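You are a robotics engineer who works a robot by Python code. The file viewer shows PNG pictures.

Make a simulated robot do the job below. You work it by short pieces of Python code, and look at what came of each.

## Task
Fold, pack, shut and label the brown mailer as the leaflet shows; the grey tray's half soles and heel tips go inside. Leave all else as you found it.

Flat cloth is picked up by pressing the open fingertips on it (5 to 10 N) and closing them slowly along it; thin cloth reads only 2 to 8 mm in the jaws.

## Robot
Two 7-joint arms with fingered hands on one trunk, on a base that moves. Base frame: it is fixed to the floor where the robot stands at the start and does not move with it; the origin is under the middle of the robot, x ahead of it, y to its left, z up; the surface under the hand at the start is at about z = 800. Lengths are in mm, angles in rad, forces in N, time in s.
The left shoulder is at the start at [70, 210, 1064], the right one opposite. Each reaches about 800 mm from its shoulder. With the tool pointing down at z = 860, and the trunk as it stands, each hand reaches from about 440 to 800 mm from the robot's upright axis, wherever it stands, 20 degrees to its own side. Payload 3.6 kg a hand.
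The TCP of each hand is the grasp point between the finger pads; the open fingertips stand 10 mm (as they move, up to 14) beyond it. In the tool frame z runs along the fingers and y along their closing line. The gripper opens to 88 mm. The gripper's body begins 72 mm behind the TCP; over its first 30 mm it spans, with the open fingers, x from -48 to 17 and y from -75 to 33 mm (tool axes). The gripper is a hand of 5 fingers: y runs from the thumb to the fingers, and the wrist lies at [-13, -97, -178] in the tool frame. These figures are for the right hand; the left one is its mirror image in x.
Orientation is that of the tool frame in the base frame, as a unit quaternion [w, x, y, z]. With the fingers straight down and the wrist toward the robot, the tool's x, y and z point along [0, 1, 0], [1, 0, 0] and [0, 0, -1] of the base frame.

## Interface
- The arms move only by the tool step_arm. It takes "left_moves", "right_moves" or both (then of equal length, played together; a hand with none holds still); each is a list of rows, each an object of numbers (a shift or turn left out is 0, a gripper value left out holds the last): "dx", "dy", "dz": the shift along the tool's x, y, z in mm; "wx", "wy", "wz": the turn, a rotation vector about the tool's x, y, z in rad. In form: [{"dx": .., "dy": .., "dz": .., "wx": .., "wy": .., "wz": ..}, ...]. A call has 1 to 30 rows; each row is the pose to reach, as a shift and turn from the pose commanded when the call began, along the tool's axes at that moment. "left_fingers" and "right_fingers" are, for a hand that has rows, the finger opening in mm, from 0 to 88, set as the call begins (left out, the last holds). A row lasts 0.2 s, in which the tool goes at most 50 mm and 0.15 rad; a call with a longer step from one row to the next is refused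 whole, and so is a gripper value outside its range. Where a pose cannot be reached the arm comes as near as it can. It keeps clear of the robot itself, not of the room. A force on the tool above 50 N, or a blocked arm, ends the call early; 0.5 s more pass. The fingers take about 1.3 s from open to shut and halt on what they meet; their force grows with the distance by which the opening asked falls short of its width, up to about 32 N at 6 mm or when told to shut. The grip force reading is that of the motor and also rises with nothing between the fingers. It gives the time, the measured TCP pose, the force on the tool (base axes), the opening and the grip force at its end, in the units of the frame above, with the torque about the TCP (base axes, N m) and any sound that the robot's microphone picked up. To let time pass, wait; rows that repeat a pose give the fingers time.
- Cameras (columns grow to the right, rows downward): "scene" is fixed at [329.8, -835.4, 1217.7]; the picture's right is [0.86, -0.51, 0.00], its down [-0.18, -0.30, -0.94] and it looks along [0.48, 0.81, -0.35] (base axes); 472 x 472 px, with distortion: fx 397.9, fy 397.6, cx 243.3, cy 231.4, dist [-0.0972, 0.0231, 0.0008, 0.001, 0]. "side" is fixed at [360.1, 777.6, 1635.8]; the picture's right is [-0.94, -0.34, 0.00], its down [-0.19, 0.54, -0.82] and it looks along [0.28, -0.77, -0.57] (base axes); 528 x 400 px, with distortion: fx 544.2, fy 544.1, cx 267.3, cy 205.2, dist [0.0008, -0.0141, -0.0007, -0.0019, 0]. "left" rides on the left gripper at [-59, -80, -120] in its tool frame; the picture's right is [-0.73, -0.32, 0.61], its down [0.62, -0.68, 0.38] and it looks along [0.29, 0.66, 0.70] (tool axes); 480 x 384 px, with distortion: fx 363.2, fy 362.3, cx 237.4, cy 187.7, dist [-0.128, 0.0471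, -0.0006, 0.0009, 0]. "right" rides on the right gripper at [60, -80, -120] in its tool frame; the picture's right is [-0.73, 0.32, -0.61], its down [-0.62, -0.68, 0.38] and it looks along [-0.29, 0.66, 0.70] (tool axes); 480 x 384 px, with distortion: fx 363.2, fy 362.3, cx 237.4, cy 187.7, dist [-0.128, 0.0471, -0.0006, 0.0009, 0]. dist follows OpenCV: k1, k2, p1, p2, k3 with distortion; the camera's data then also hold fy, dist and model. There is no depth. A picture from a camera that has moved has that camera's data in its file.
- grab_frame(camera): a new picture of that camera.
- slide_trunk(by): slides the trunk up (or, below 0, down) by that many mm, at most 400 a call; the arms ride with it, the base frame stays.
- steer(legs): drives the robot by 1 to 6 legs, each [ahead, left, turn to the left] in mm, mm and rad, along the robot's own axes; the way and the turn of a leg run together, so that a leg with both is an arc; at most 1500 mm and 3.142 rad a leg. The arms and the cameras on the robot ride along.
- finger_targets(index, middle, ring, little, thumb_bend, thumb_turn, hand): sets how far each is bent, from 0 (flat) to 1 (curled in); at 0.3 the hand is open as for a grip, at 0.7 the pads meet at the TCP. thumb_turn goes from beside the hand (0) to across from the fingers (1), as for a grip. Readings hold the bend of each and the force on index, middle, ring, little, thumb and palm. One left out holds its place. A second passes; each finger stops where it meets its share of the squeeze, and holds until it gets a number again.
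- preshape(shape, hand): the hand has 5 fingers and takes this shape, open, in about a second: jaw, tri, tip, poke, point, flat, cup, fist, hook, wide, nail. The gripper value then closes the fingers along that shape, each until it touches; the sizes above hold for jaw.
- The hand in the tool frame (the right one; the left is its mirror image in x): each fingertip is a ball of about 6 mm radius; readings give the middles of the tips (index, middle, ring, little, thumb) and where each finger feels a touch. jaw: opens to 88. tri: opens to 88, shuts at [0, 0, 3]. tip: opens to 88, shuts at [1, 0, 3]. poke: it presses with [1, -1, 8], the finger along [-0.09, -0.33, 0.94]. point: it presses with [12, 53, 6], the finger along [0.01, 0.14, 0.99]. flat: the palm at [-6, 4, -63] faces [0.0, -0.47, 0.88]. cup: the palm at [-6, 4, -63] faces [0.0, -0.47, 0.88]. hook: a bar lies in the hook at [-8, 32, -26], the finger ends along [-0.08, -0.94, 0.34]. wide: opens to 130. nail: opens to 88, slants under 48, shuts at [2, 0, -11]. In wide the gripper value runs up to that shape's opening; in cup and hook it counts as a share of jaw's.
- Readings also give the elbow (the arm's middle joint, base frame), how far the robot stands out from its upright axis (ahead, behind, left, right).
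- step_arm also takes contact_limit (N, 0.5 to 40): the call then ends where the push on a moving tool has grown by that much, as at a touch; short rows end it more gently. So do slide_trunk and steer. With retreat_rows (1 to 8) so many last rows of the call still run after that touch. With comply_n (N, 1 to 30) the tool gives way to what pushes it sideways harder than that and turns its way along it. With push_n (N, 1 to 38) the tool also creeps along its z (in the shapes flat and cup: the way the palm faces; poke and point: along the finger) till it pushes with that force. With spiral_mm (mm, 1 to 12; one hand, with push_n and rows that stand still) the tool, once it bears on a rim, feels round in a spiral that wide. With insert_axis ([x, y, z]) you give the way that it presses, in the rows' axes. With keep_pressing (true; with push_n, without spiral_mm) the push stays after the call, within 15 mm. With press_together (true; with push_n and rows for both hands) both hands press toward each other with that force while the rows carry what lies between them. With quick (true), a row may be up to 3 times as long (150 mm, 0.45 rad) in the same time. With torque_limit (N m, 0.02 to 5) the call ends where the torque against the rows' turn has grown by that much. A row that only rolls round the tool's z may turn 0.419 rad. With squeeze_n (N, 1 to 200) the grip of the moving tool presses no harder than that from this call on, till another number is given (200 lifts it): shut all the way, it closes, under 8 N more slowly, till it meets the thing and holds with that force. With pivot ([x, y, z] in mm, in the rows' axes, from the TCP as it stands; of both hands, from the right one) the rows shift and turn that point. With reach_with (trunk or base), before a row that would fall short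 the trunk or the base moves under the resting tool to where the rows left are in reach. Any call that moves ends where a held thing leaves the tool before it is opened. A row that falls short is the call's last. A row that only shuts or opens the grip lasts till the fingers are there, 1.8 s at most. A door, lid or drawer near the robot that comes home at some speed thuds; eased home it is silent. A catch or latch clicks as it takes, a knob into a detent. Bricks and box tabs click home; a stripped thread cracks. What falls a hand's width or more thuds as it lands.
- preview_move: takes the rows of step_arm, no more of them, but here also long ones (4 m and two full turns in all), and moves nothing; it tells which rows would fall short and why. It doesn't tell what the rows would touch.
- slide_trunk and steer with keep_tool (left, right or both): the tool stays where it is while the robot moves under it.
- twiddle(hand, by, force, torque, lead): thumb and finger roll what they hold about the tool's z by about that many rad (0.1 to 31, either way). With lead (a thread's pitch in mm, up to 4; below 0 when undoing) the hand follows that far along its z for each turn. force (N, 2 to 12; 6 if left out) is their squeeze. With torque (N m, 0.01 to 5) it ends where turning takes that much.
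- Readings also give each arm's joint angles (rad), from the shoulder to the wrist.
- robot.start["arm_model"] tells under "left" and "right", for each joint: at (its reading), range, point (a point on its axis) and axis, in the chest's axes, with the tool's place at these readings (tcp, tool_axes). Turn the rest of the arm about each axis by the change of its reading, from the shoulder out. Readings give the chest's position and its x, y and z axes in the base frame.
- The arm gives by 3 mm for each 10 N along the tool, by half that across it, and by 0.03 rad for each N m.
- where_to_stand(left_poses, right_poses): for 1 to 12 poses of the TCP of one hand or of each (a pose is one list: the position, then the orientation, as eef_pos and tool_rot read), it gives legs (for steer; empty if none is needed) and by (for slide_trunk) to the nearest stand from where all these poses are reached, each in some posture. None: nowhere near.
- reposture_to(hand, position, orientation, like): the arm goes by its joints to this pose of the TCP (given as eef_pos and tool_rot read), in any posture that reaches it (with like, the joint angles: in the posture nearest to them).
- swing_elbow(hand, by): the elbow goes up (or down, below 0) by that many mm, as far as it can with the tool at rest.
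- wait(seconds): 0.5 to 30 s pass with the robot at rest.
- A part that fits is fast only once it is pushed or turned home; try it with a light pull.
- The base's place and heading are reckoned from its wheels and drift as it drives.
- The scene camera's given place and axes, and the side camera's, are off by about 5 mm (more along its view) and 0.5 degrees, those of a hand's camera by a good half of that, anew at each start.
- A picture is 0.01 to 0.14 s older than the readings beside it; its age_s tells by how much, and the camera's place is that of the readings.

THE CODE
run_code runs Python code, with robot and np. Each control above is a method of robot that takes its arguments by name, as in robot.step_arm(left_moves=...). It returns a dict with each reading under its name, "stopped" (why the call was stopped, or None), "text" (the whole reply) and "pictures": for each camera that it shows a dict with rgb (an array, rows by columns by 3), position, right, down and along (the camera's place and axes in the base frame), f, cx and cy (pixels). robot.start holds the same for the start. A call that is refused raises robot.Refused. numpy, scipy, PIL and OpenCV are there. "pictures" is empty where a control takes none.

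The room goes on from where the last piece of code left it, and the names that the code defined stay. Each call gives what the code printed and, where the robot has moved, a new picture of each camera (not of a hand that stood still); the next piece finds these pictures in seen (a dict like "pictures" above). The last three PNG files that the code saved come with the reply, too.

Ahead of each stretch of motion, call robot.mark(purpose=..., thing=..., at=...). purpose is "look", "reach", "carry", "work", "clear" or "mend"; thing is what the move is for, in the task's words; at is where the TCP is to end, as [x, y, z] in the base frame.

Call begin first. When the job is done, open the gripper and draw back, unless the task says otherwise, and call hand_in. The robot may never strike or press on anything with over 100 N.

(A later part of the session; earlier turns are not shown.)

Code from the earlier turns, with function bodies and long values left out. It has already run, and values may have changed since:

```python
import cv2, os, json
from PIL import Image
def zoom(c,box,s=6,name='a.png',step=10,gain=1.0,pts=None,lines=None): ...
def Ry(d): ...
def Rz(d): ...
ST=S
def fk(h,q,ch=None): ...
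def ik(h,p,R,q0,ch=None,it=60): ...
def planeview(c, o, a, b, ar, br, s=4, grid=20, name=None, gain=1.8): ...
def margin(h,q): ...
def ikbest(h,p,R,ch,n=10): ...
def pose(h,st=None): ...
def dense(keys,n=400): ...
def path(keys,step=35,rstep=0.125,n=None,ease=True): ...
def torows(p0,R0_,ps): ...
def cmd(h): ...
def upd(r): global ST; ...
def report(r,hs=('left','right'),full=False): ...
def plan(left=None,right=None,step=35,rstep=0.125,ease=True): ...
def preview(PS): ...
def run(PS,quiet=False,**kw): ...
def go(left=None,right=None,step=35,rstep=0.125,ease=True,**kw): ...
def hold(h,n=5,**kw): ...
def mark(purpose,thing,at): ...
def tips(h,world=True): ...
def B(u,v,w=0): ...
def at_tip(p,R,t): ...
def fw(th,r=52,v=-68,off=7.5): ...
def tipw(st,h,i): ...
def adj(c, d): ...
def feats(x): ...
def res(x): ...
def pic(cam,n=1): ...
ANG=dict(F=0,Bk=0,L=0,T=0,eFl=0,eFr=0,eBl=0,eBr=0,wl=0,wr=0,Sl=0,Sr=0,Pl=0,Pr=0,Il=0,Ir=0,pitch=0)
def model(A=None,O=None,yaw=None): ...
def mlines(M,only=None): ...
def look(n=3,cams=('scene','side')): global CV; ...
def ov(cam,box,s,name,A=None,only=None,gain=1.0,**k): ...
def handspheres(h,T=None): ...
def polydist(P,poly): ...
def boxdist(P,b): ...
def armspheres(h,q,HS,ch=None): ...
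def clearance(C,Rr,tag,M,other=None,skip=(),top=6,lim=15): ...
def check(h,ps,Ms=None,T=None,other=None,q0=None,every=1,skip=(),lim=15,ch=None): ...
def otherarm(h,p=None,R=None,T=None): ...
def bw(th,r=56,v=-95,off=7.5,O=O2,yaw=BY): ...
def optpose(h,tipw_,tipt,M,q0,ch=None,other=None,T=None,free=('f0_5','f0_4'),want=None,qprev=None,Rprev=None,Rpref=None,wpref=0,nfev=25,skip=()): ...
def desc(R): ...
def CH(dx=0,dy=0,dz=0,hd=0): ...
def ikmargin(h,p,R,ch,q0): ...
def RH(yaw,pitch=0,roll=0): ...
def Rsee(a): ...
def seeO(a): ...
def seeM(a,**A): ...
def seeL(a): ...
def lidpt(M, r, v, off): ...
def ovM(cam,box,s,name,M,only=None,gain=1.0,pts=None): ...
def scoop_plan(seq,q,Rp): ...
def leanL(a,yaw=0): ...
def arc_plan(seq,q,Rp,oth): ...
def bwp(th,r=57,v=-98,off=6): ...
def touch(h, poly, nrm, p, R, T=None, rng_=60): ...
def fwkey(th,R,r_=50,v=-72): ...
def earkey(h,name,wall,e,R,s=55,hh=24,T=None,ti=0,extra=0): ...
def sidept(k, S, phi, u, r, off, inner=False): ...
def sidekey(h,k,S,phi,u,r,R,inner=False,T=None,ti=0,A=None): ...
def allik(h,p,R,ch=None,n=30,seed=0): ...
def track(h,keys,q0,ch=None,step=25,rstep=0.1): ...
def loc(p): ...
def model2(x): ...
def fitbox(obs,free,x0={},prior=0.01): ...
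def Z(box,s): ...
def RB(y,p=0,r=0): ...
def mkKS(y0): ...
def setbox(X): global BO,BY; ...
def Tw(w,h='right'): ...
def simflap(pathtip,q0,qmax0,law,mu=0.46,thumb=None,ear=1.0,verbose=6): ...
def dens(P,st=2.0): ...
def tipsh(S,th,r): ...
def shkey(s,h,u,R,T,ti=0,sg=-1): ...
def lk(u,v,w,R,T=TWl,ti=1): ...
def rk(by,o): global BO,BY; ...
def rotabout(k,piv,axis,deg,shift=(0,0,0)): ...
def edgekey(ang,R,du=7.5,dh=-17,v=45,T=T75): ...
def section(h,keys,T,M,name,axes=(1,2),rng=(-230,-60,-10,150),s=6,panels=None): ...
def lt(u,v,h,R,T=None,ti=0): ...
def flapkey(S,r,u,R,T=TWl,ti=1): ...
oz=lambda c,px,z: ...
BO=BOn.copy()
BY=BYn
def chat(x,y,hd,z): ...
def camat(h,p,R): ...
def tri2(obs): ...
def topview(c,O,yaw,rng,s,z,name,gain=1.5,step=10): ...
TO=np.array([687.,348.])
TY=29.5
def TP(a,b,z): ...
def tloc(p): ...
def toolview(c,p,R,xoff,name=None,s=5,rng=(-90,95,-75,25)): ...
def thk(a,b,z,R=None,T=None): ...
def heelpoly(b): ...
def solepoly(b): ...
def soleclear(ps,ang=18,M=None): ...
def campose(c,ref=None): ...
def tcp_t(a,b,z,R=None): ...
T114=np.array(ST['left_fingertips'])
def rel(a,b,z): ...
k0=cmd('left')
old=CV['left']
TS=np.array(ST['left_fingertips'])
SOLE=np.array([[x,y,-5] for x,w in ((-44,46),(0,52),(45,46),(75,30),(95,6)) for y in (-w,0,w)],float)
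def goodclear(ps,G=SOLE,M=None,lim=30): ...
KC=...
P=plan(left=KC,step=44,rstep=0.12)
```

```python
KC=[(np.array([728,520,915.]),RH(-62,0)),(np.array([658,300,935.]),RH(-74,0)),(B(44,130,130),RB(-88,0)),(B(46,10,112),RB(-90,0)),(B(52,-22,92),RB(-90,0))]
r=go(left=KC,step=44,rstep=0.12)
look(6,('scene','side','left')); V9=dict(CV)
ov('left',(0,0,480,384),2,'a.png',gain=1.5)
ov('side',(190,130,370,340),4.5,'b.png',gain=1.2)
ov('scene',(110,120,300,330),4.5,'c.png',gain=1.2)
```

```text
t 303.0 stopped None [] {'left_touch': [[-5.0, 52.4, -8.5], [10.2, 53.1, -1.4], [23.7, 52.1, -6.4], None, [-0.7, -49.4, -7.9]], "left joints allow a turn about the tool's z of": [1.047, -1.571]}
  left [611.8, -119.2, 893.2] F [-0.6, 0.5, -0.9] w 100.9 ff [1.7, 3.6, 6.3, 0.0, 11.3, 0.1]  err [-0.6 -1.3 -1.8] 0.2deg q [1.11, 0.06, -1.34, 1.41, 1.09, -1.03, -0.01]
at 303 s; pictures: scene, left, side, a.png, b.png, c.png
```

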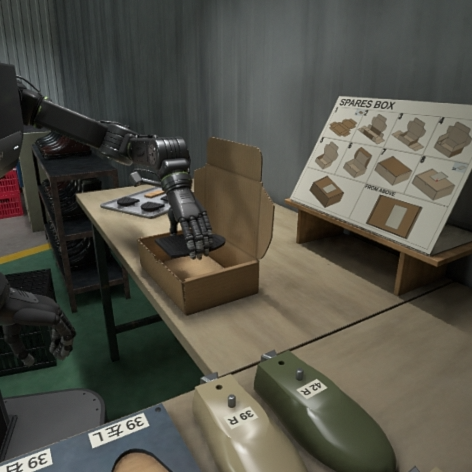

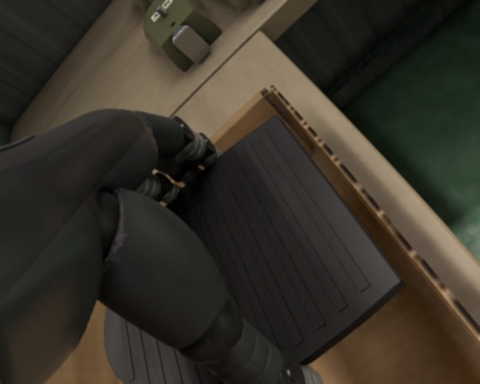

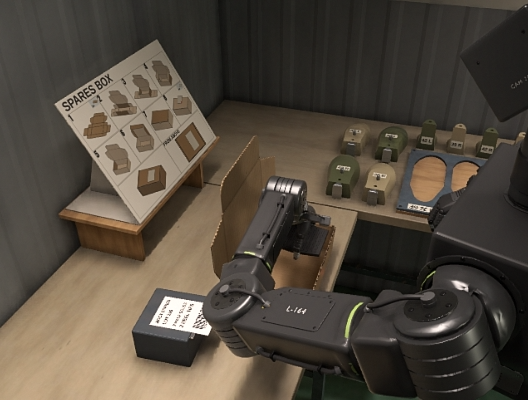

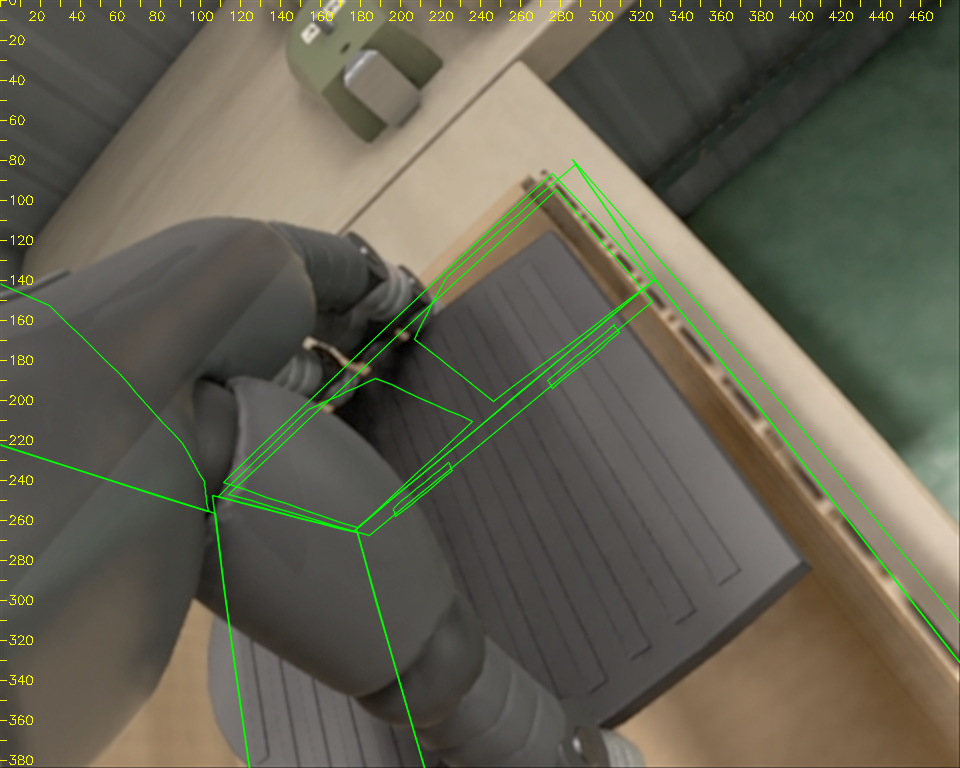

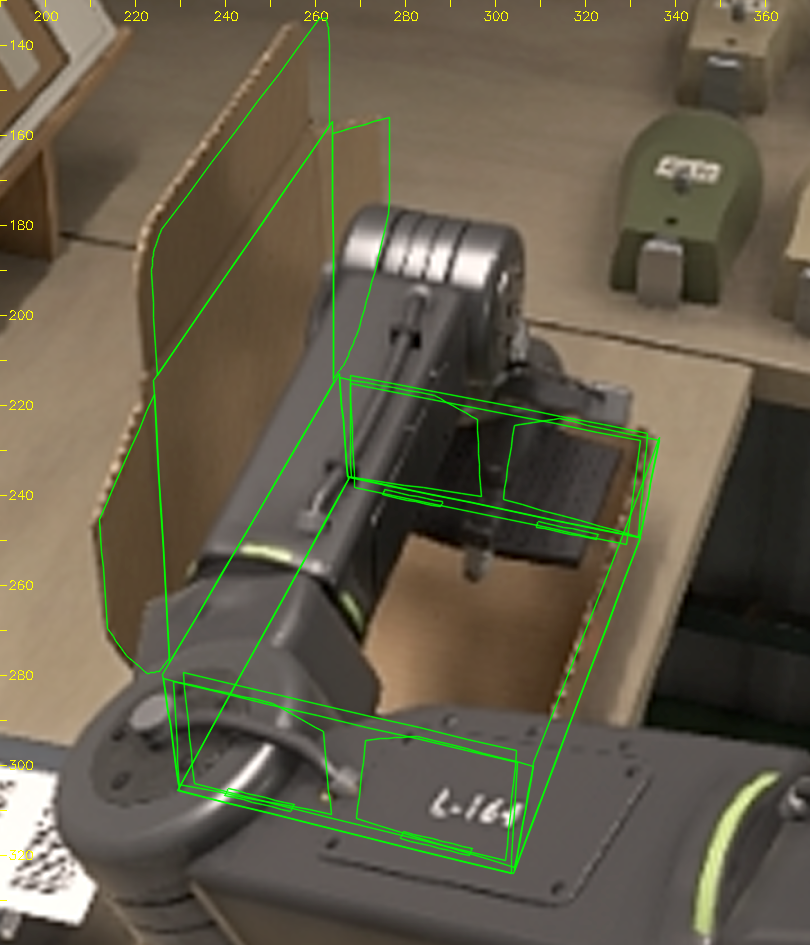

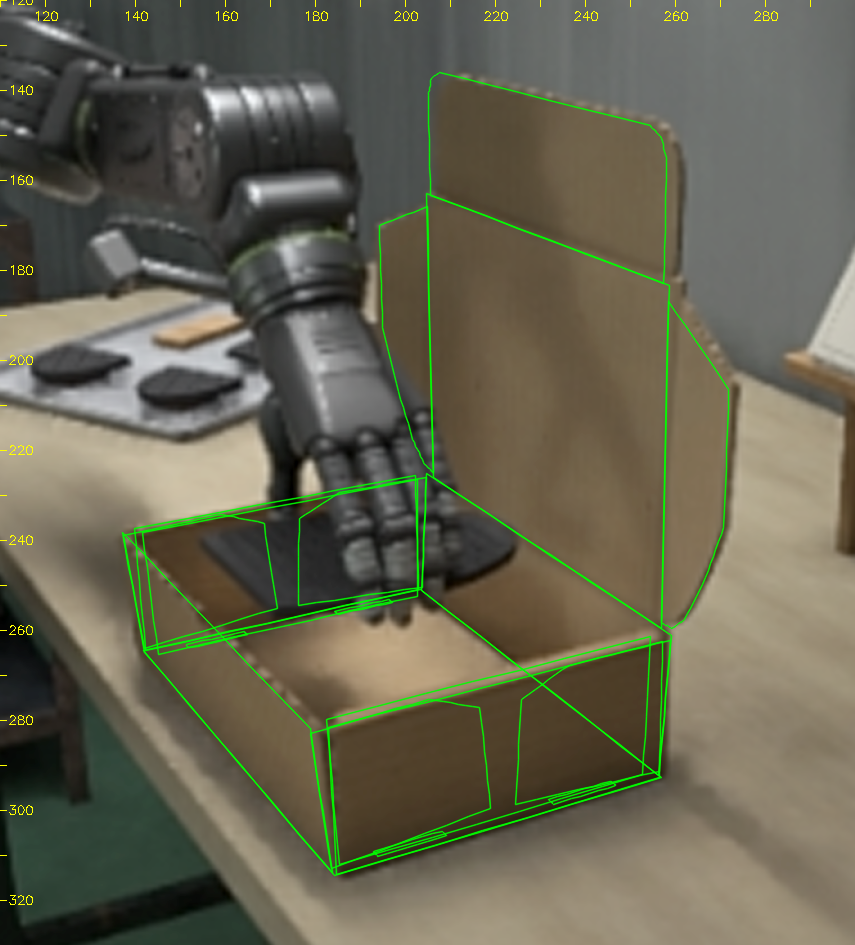

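```python
p,R=pose('left')
a=topview(CV['left'],BO[:2],BY,(-30,190,-150,70),4,873,None,gain=1.6)
b=topview(CV['left'],BO[:2],BY,(-30,190,-150,70),4,p[2]+8.5,None,gain=1.9)
Image.fromarray(np.hstack([a,b])).save('a.png'); print(loc(p),ANG)
```

```text
[ 51.3 -23.3  90.2] {'F': 85.01317531191758, 'Bk': 86.0, 'L': 4.0, 'T': 0.0, 'eFl': 90.0, 'eFr': 90.0, 'eBl': 90.0, 'eBr': 90.0, 'wl': 0.0, 'wr': 10.0, 'Sl': 90.0, 'Sr': 90.0, 'Pl': 90.0, 'Pr': 90.0, 'Il': 90.0, 'Ir': 90.0, 'pitch': 0.0}
at 303 s; pictures: a.png
```

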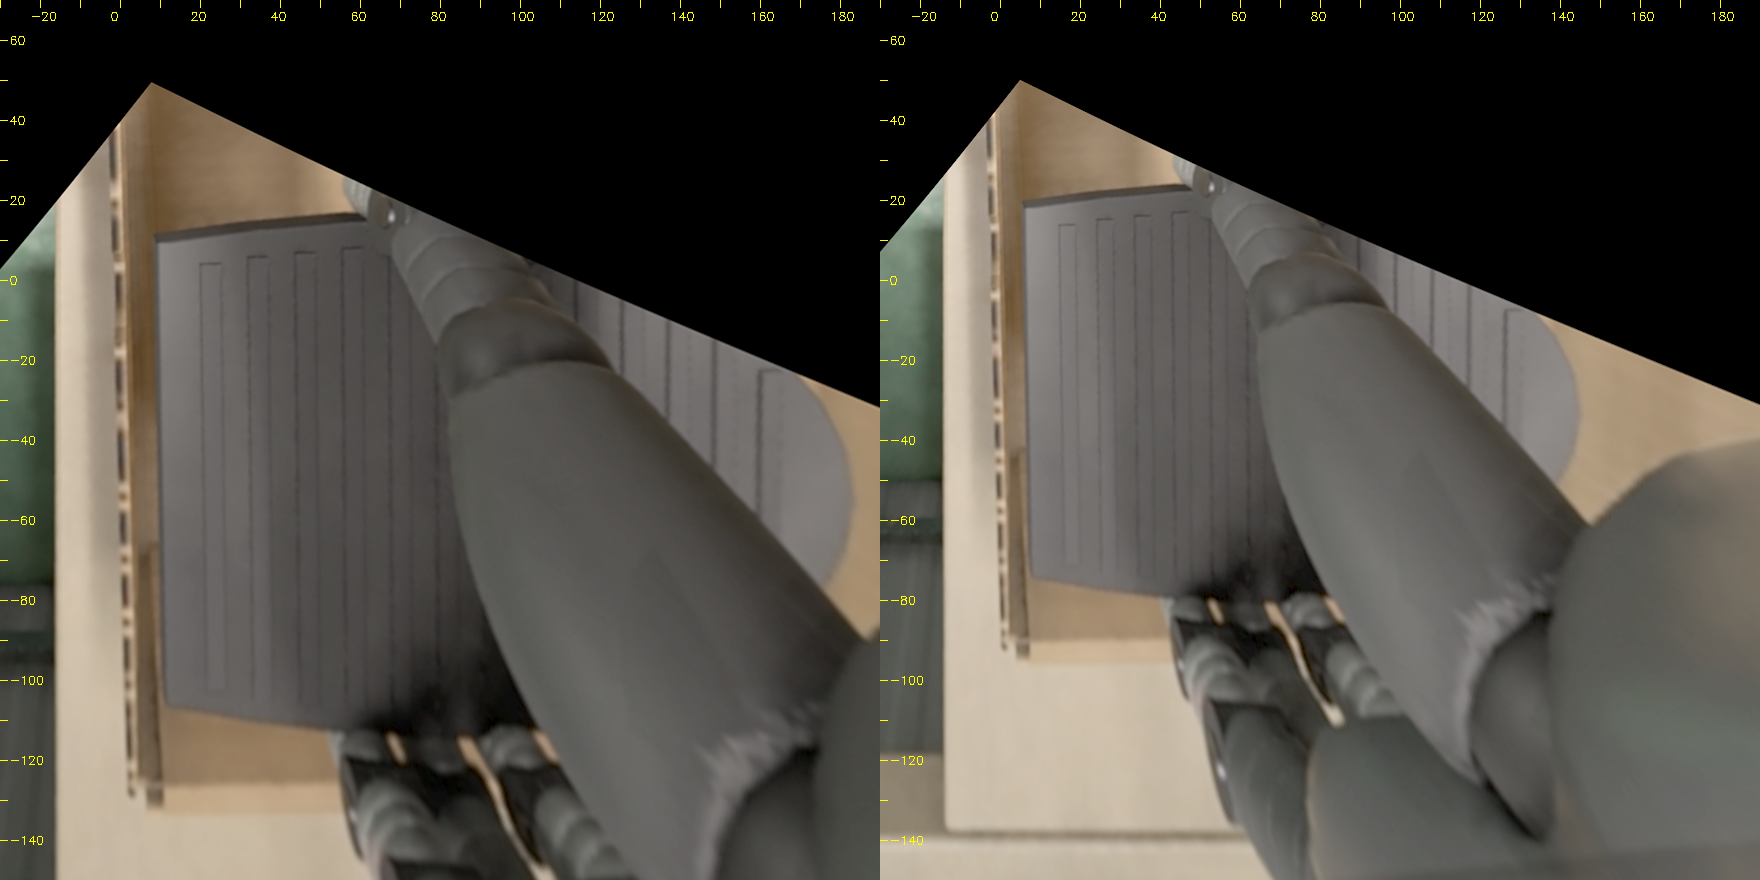

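```python
Rb=RB(-89,0)
kset=(B(63,-8,10.5),Rb)
mark('carry','first half sole into the brown mailer',kset[0])
r=go(left=[(B(61,-12,72),Rb),(B(63,-8,45),Rb),kset],step=22)
print(loc(pose('left')[0]),[np.round(loc(t),1) for t in tips('left')])
look(3,('scene','side','left'))
topview(CV['left'],BO[:2],BY,(-30,190,-150,70),4,pose('left')[0][2]+8.5,'a.png',gain=1.9)
```

```text
t 304.7 stopped None [] {'left_touch': [[-4.5, 52.2, -8.4], [9.5, 53.1, -1.5], [24.1, 52.3, -5.5], None, [-0.8, -49.1, -8.5]], "left joints allow a turn about the tool's z of": [0.873, -1.745]}
  left [623.3, -105.8, 811.3] F [0.2, -0.5, -0.2] w 100.8 ff [1.7, 3.9, 5.9, 0.0, 11.1, 0.0]  err [ 0.1 -2.1 -2.2] 0.1deg q [0.99, 0.07, -1.4, 1.28, 1.05, -0.87, -0.12]
[ 63.1 -10.1   8.3] [array([ 59.6, -66.9,  11. ]), array([ 73.1, -66.2,   7.2]), array([ 88. , -65.6,   9.5]), array([101.1, -58.1,  25.3]), array([60.7, 42.5,  9.7])]
at 305 s; pictures: scene, left, side, a.png
```

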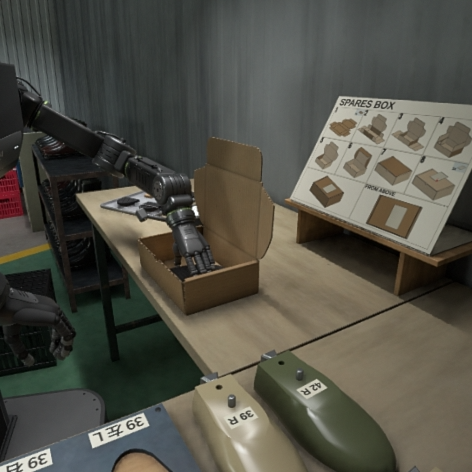

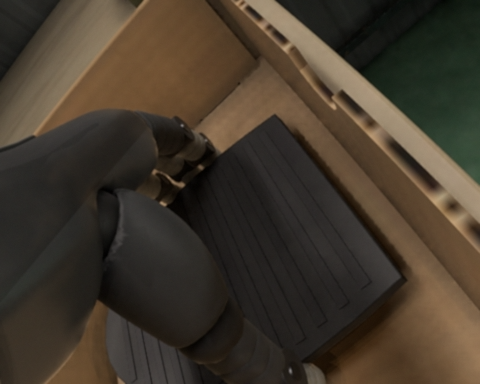

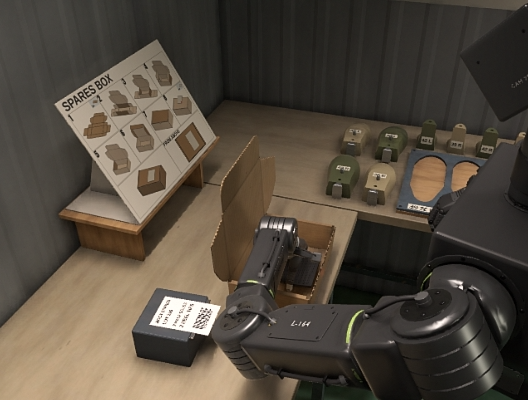

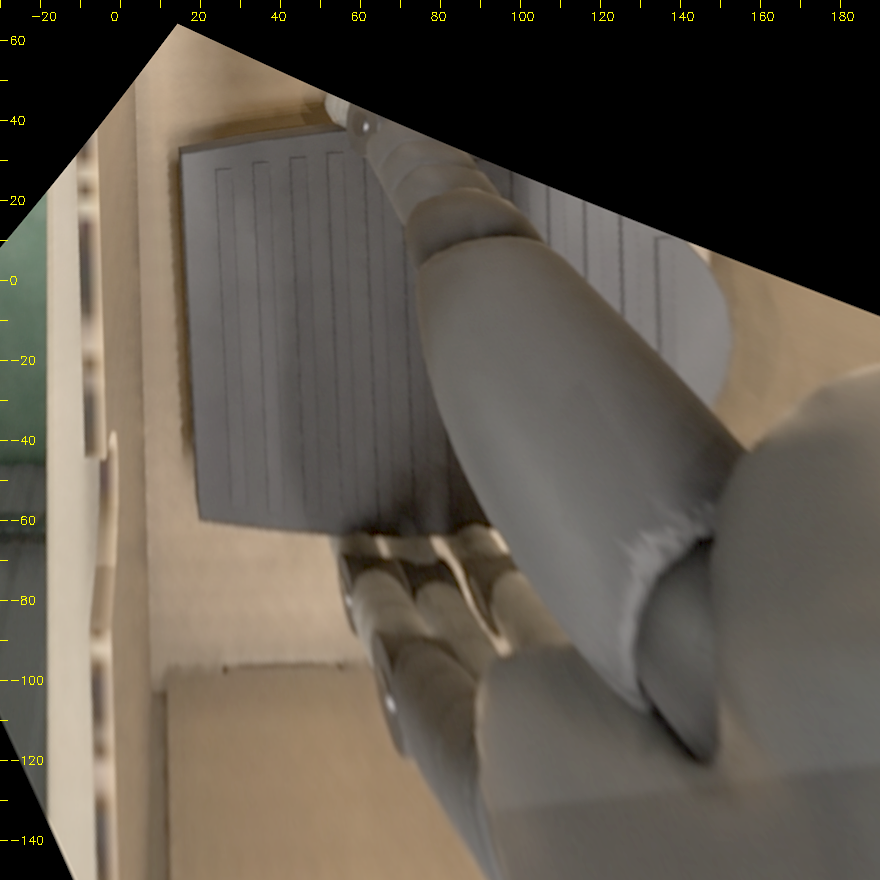

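```python
k0=cmd('left'); k1=(k0[0]+Rz(BY)@[5,0,-0.5],k0[1])
r=run({'left':[k1]},quiet=True)
mark('clear','first half sole: let go in the brown mailer',B(60,-5,125))
r=run({'left':[k1,(k1[0]-[0,0,1.5],k1[1])]},left_fingers=114)
look(2,('left',)); zoom(CV['left'],(0,0,480,384),1.5,'c.png',gain=1.6)
kpre=tcp_t(196,53.5,838)
KB=[(B(64,-8,55),Rb),(B(58,10,112),RB(-90,0)),(B(56,130,130),RB(-86,0)),(np.array([700,290,925.]),RH(-72,0)),(np.array([808,455,880.]),RH(-62,0)),kpre]
P=plan(left=KB,step=46,rstep=0.12)
check('left',P['left'][::2],model(),T114,None,lim=20)
preview(P)
```

```text
t 307.6 stopped None [] {"left joints allow a turn about the tool's z of": [0.873, -1.745]}
  left [628.6, -104.8, 809.6] F [-0.2, -0.4, 0.3] w 113.7 ff [0.0, 0.0, 0.1, 0.1, 0.0, 0.0]  err [ 0.4 -1.2 -1.9] 0.1deg q [0.99, 0.06, -1.4, 1.25, 1.07, -0.86, -0.14]
0 [ 626. -104.  834.] ik 0/0 m0.48 j2 []
1 [617. -82. 917.] ik 0/0 m0.34 j6 []
2 [614.   7. 932.] ik 0/0 m0.30 j6 []
3 [621.  97. 932.] ik 0/0 m0.34 j6 []
4 [650. 182. 930.] ik 0/0 m0.38 j4 []
5 [688. 264. 927.] ik 0/0 m0.47 j4 []
6 [730. 343. 918.] ik 0/0 m0.55 j6 []
7 [780. 415. 898.] ik 0/0 m0.50 j6 []
8 [824. 479. 855.] ik 0/0 m0.43 j6 []
18 rows; every row is in reach
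left fingertips at the last pose, as now bent (base frame): [[858.0, 432.0, 843.0], [870.0, 439.0, 842.0], [883.0, 445.0, 845.0], [890.0, 458.0, 860.0], [800.0, 544.0, 843.0]]
at 308 s; pictures: scene, left, side, c.png
```

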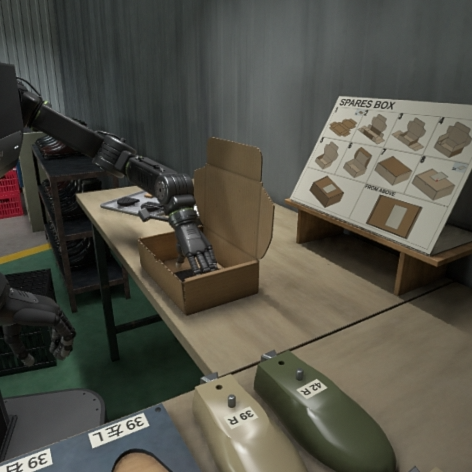

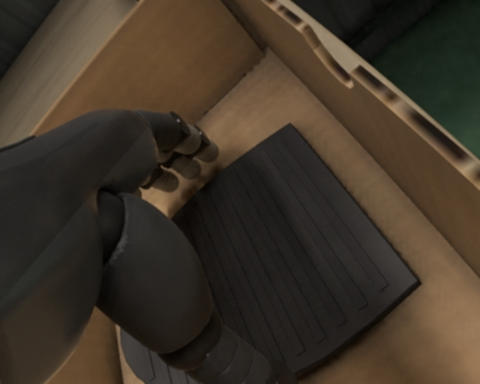

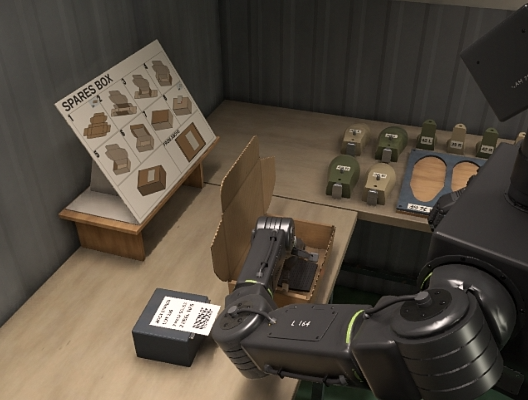

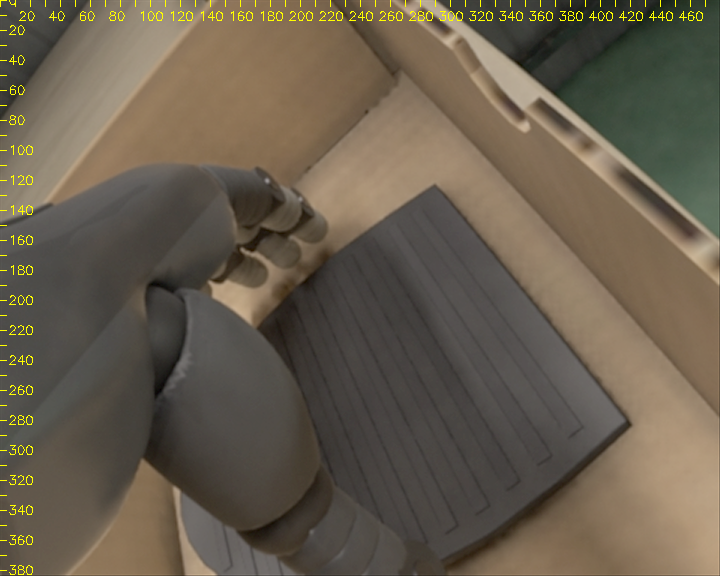

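```python
V10=dict(CV)
mark('reach','second half sole on the grey tray',TP(196,42,812))
r=run(P)
print(tloc(pose('left')[0]),[np.round(tloc(t),1) for t in tips('left')])
look(6,('scene','side','left')); V11=dict(CV)
topview(CV['left'],TO,TY,(120,300,-50,140),4.5,818.6,'a.png',gain=1.8)
topview(V10['left'],BO[:2],BY,(-30,190,-150,70),4,808.5,'b.png',gain=1.9)
zoom(CV['side'],(190,130,370,340),4.5,'c.png',gain=1.2)
```

```text
t 312.5 stopped None [] {"left joints allow a turn about the tool's z of": [0.349, -0.524]}
  left [832.7, 487.9, 837.8] F [-0.3, 0.2, 0.3] w 113.7 ff [0.0, 0.0, 0.0, 0.0, 0.0, 0.0]  err [ 1.5 -3.2 -0.2] 0.1deg q [0.87, 1.13, -1.07, 1.02, 2.04, -0.99, -1.23]
[195.7  50.  837.8] [array([190. , -13.3, 843.9]), array([204.4, -13.3, 842.5]), array([219.1, -14.5, 845.4]), array([231.5,  -6.7, 861.2]), array([196.4, 113.5, 844.3])]
at 313 s; pictures: scene, left, side, a.png, b.png, c.png
```

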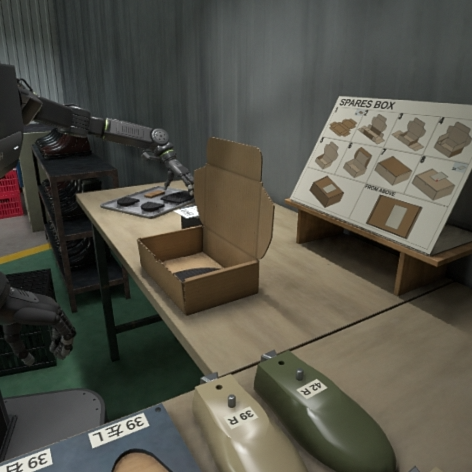

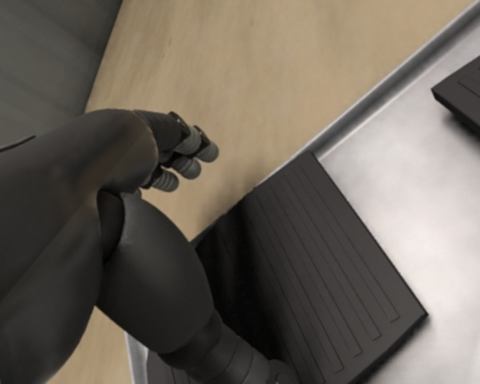

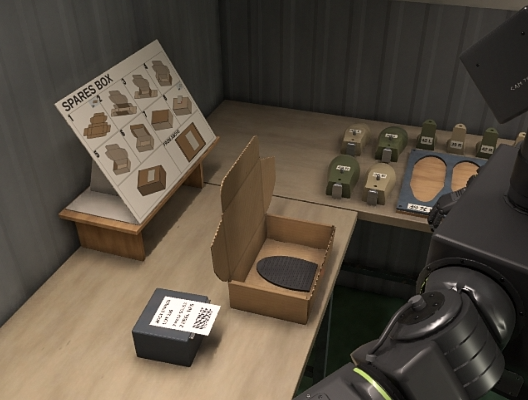

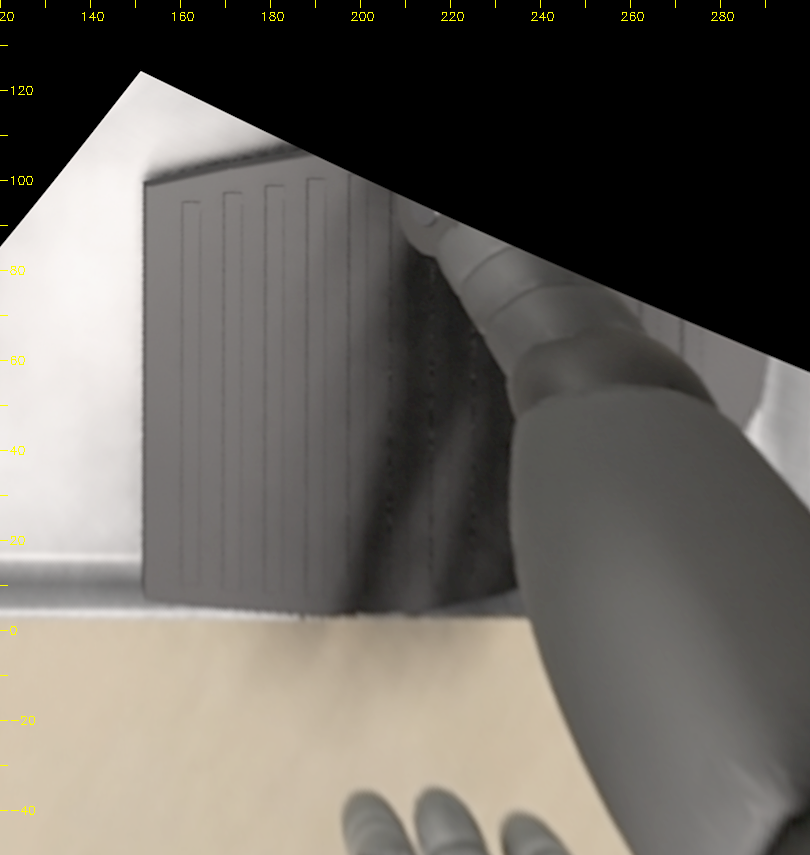

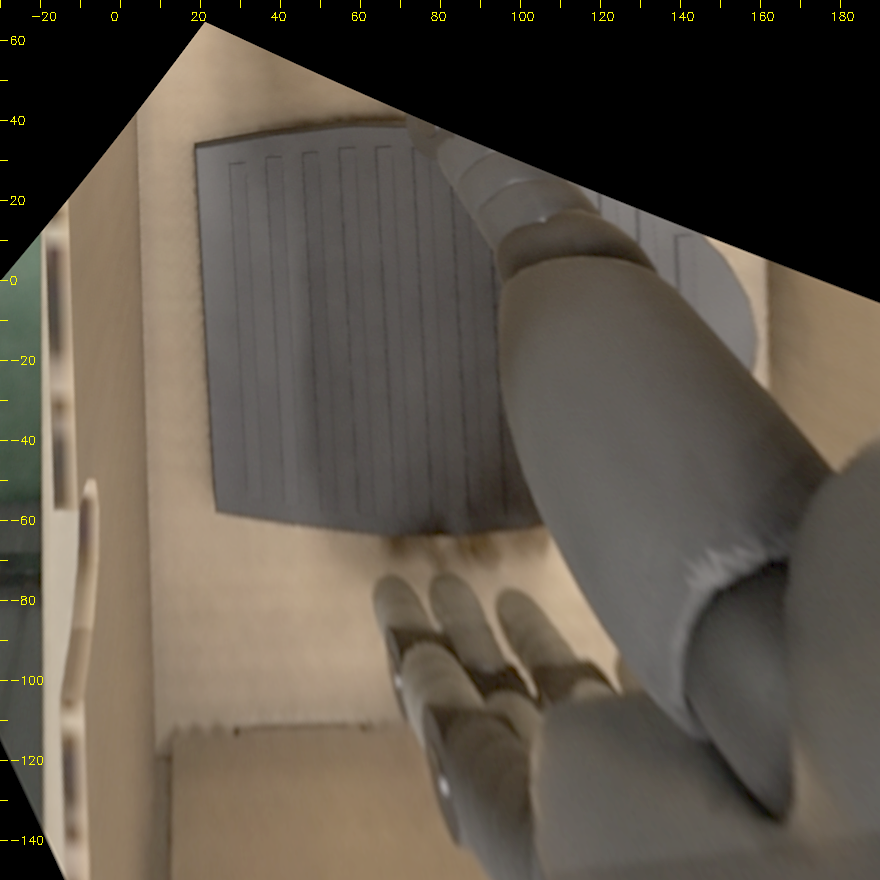

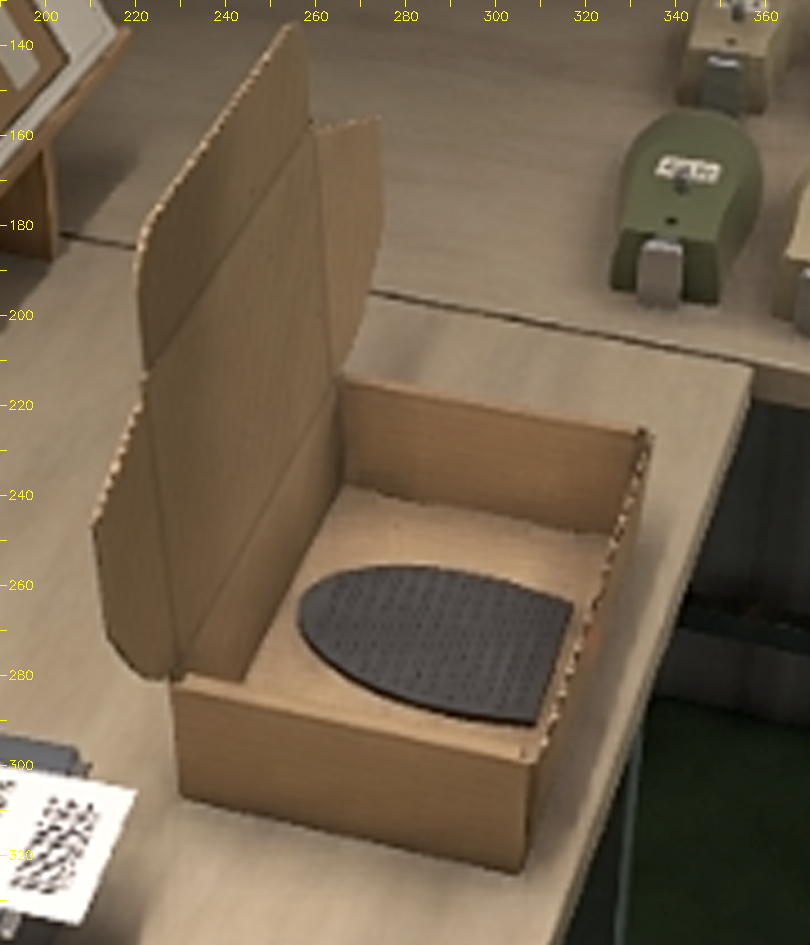

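```python
k0=cmd('left'); m0=tloc(pose('left')[0])
r=run({'left':[rel(196,53.5,831),rel(196,53.5,820),rel(196,52,814),rel(196,46,812.8),rel(196,39.5,812.6)]})
print(tloc(pose('left')[0]),[np.round(tloc(t),1) for t in tips('left')])
look(2,('left',)); topview(CV['left'],TO,TY,(120,300,-50,140),4.5,818.6,'a.png',gain=1.8)
ok=(not r['stopped']) and np.abs(ST['left_ft_force']).max()<3.5 and tloc(pose('left')[0])[2]<813.5
if ok:
    k0=cmd('left'); mark('work','second half sole: grip it across its width',pose('left')[0])
    r=run({'left':[k0]*3},left_fingers=86,squeeze_n=11)
    print(tloc(pose('left')[0]),[np.round(tloc(t),1) for t in tips('left')],ST['left_finger_force'])
    look(3,('left',)); zoom(CV['left'],(0,0,480,384),2,'b.png',gain=1.8,pts=tips('left'))
```

```text
t 314.0 stopped None [] {'left_touch': [None, None, None, None, [0.5, -57.9, -7.1]], "left joints allow a turn about the tool's z of": [0.349, -0.524]}
  left [835.2, 479.2, 812.1] F [-0.5, 0.5, -0.4] w 114.0 ff [0.1, 0.0, 0.1, 0.1, 0.9, 0.1]  err [-1.5 -2.9 -0.7] 0.2deg q [0.85, 1.06, -1.06, 0.94, 2.03, -0.97, -1.27]
[193.6  41.2 812.1] [array([187.9, -22.1, 818.1]), array([202.3, -22.1, 816.6]), array([217. , -23.3, 819.6]), array([229.4, -15.6, 835.4]), array([191.8, 105.4, 818.3])]
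t 315.8 stopped None [] {'left_mean force': [-0.5, 0.31, 1.8], 'left_touch': [[-5.5, 47.2, -6.2], [7.6, 45.9, 0.2], [21.2, 42.9, 0.0], None, [0.2, -54.9, -6.1]], 'right_mean force': [0.22, 0.07, 0.17], "left joints allow a turn about the tool's z of": [0.349, -0.524]}
  left [836.8, 479.8, 815.6] F [-1.9, 2.6, 4.0] w 102.9 ff [6.2, 0.3, 0.7, 0.1, 10.1, 0.0]  err [ 0.1 -2.3  2.8] 0.3deg q [0.85, 1.06, -1.07, 0.94, 2.03, -0.97, -1.26]
[195.3  40.9 815.6] [array([190.2, -11.9, 814.5]), array([203.8, -10.4, 813.8]), array([218.5,  -7. , 815.8]), array([231. ,  -4.6, 830.4]), array([194.2, 100.9, 819.6])] 10.5
at 316 s; pictures: scene, left, side, a.png, b.png
```

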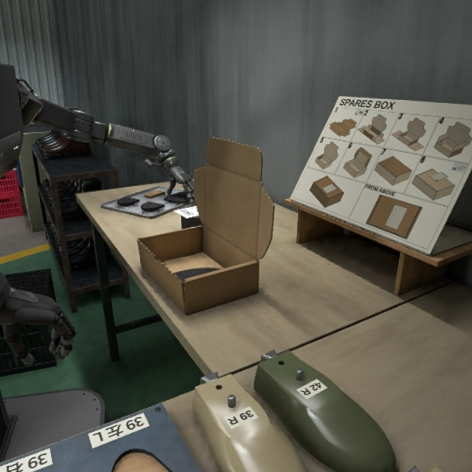

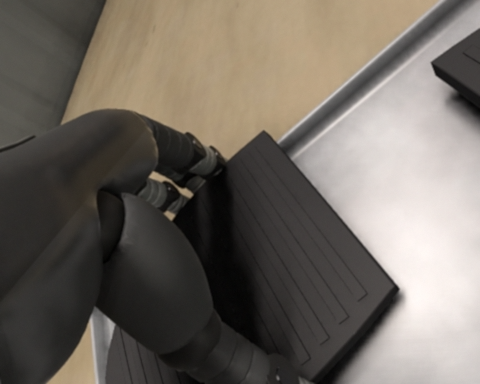

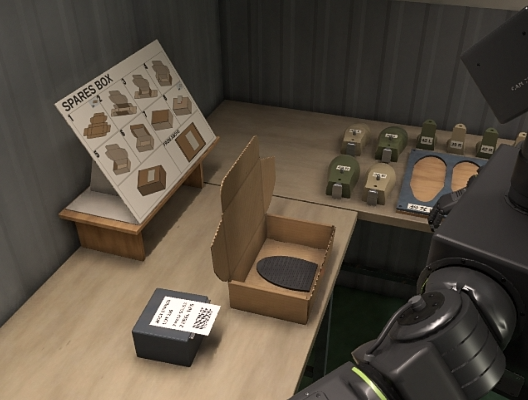

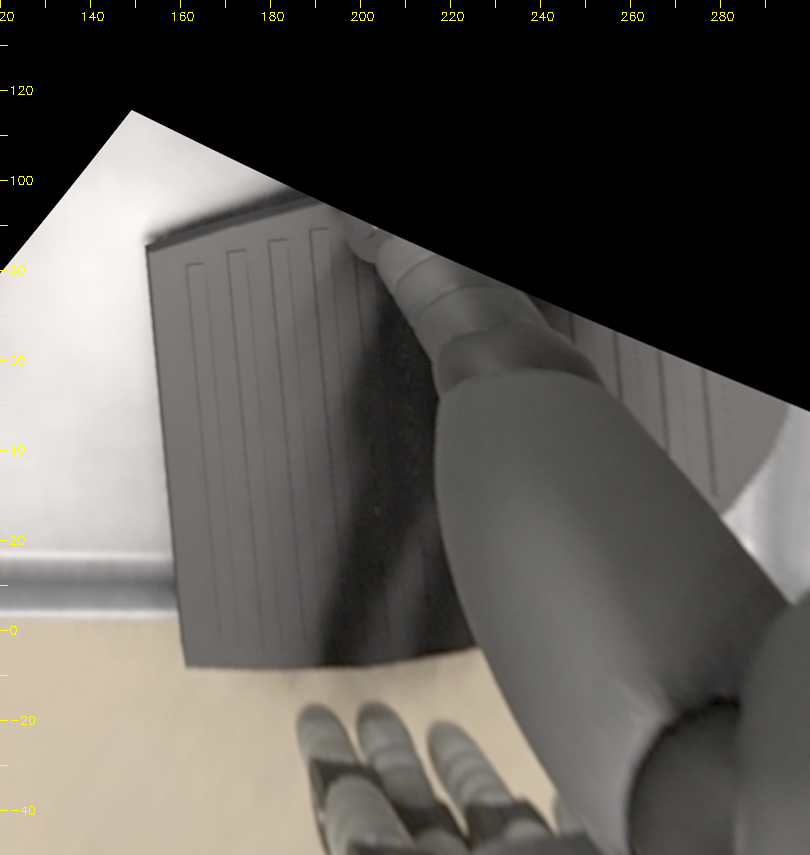

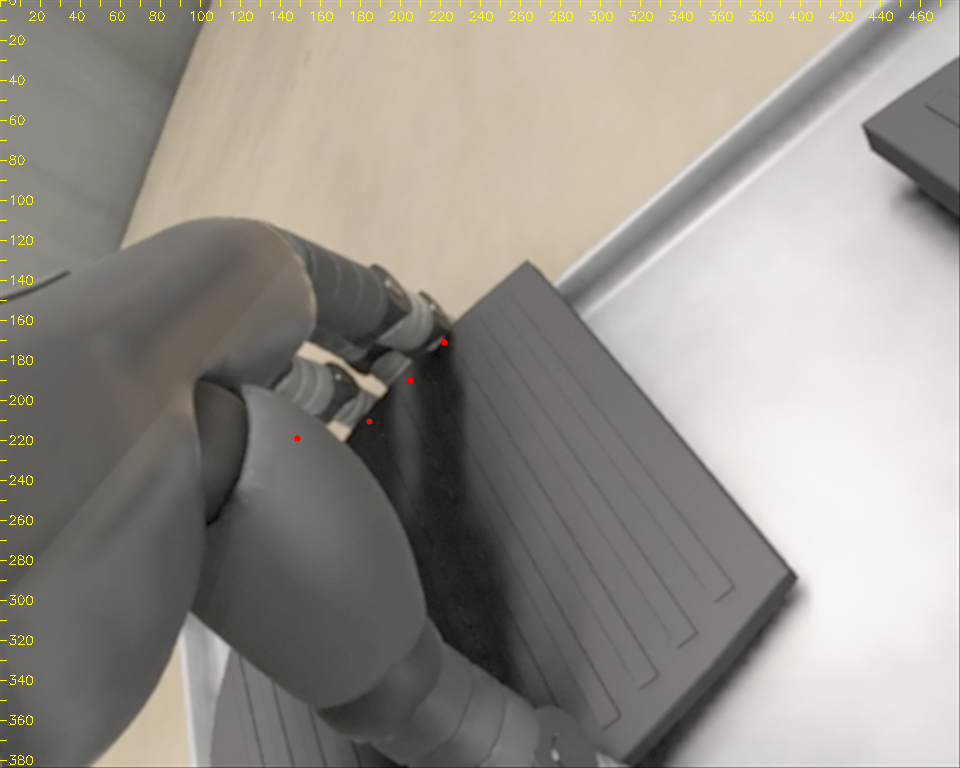

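```python
k0=cmd('left'); old=CV['left']
mark('carry','second half sole to the brown mailer',B(68,-10,16))
r=run({'left':[(k0[0]+[-0.25*d*(d>20),-0.3*d*(d>20),d],k0[1]) for d in (5,12,22)]})
print(tloc(pose('left')[0]),np.round(ST['left_fingertips'],1).tolist(),ST['left_finger_force'],ST['left_bend'])
look(3,('scene','left'))
Image.fromarray(np.hstack([zoom(old,(60,0,480,384),1.4,None,gain=1.8),zoom(CV['left'],(60,0,480,384),1.4,None,gain=1.8)])).save('b.png')
zoom(CV['scene'],(115,150,215,222),9,'a.png',gain=1.4,step=5)
```

```text
t 317.0 stopped None [] {'left_touch': [[-6.0, 46.9, -6.0], [7.7, 45.9, -0.5], [22.2, 44.5, 0.7], None, [0.3, -53.8, -2.7]], "left joints allow a turn about the tool's z of": [0.524, -0.524]}
  left [830.0, 473.9, 834.0] F [-0.8, -0.2, -1.0] w 102.4 ff [8.8, 1.2, 1.8, 0.0, 11.0, 0.1]  err [-1.2 -1.6 -0.8] 0.1deg q [0.86, 1.13, -1.06, 1.06, 2.01, -0.96, -1.18]
[186.5  39.2 834. ] [[-5.1, 52.8, 0.9], [9.6, 50.2, 2.2], [23.2, 48.0, -0.4], [35.7, 45.5, -15.0], [-0.4, -57.9, -4.4]] 10.6 [0.28, 0.3, 0.32, 0.33, 0.15, 1.0]
at 317 s; pictures: scene, left, side, b.png, a.png
```

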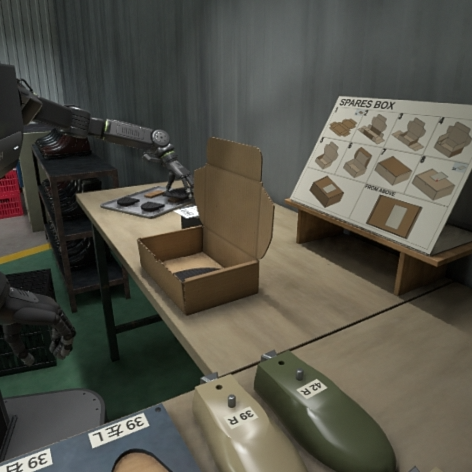

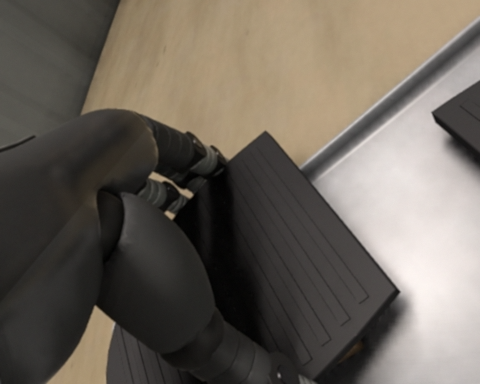

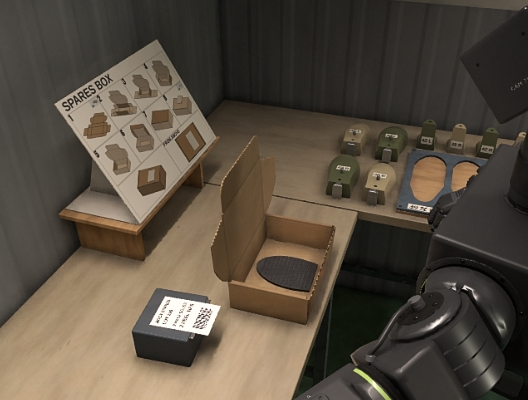

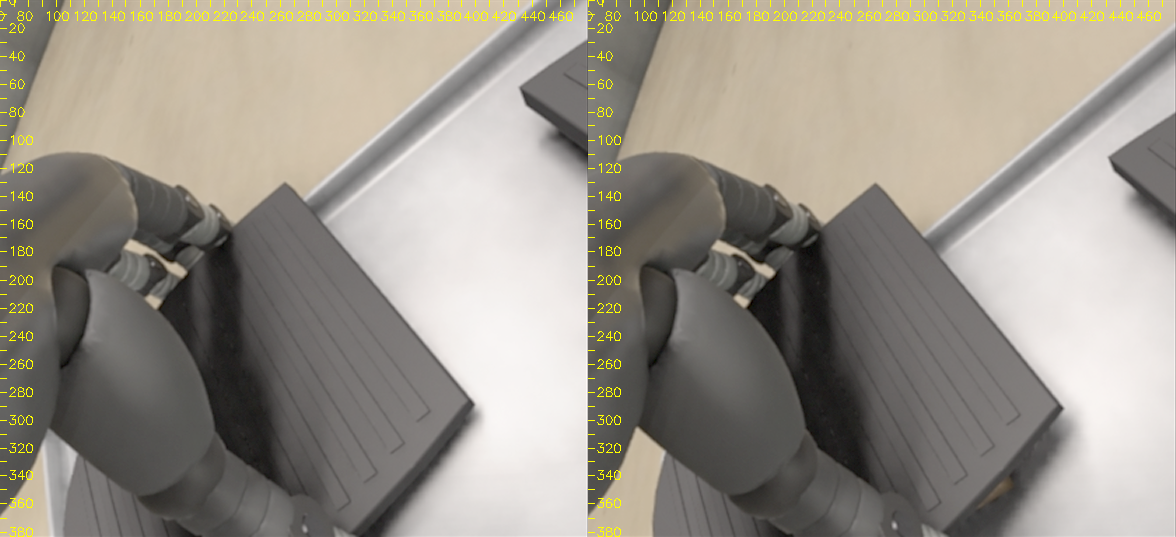

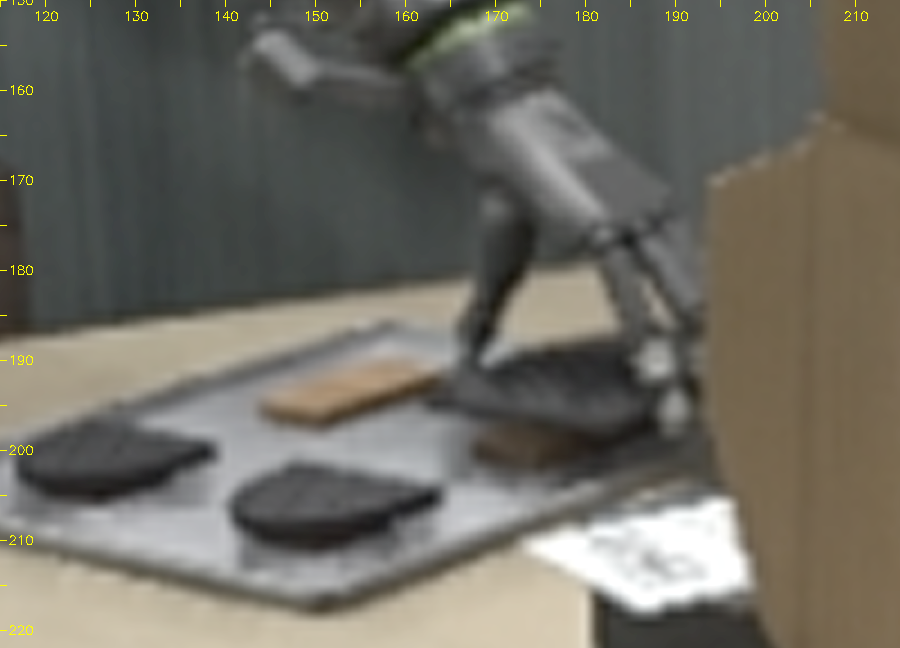

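```python
a0=CV['left']
r=upd(robot.wait(seconds=2)); report(r,['left']); print(np.round(ST['left_fingertips'],1).tolist())
a1=pic('left',3)
Image.fromarray(np.hstack([zoom(a0,(260,250,420,384),4,None,gain=2),zoom(a1,(260,250,420,384),4,None,gain=2)])).save('b.png')
def shift(a,b,box):
    x0,y0,x1,y1=box; g=lambda c: cv2.cvtColor(c['rgb'].astype(np.uint8),cv2.COLOR_RGB2GRAY)[y0:y1,x0:x1].astype(np.float32)
    w=np.eye(2,3,dtype=np.float32); cc,w=cv2.findTransformECC(g(a),g(b),w,cv2.MOTION_TRANSLATION); return w[:,2].round(2),round(cc,3)
print(shift(a0,a1,(375,275,415,310)),shift(a0,a1,(245,120,285,150)),shift(a0,a1,(100,325,130,380)))
```

```text
t 319.0 stopped None [] {'left_mean force': [-0.07, 0.01, -0.77], 'left_touch': [[-4.7, 45.9, -7.3], [8.3, 45.0, 0.4], [21.8, 42.8, -0.3], None, [-0.3, -54.3, -3.2]], 'right_mean force': [0.14, 0.05, 0.04]}
  left [829.9, 474.0, 833.8] F [-0.5, 0.5, -0.9] w 100.9 ff [7.9, 1.2, 1.9, 0.1, 9.6, 0.0]  err [-1.3 -1.5 -1. ] 0.1deg q [0.86, 1.13, -1.06, 1.06, 2.01, -0.96, -1.18]
[[-4.7, 52.1, 1.0], [9.4, 48.6, 3.0], [23.1, 46.7, 0.6], [36.1, 44.7, -15.2], [-0.4, -57.9, -4.4]]
(array([-0.2, -2.4], dtype=float32), 0.975) (array([-2.8, -1.2], dtype=float32), 0.992) (array([6.2, 7.8], dtype=float32), 0.964)
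at 319 s; pictures: scene, side, b.png
```

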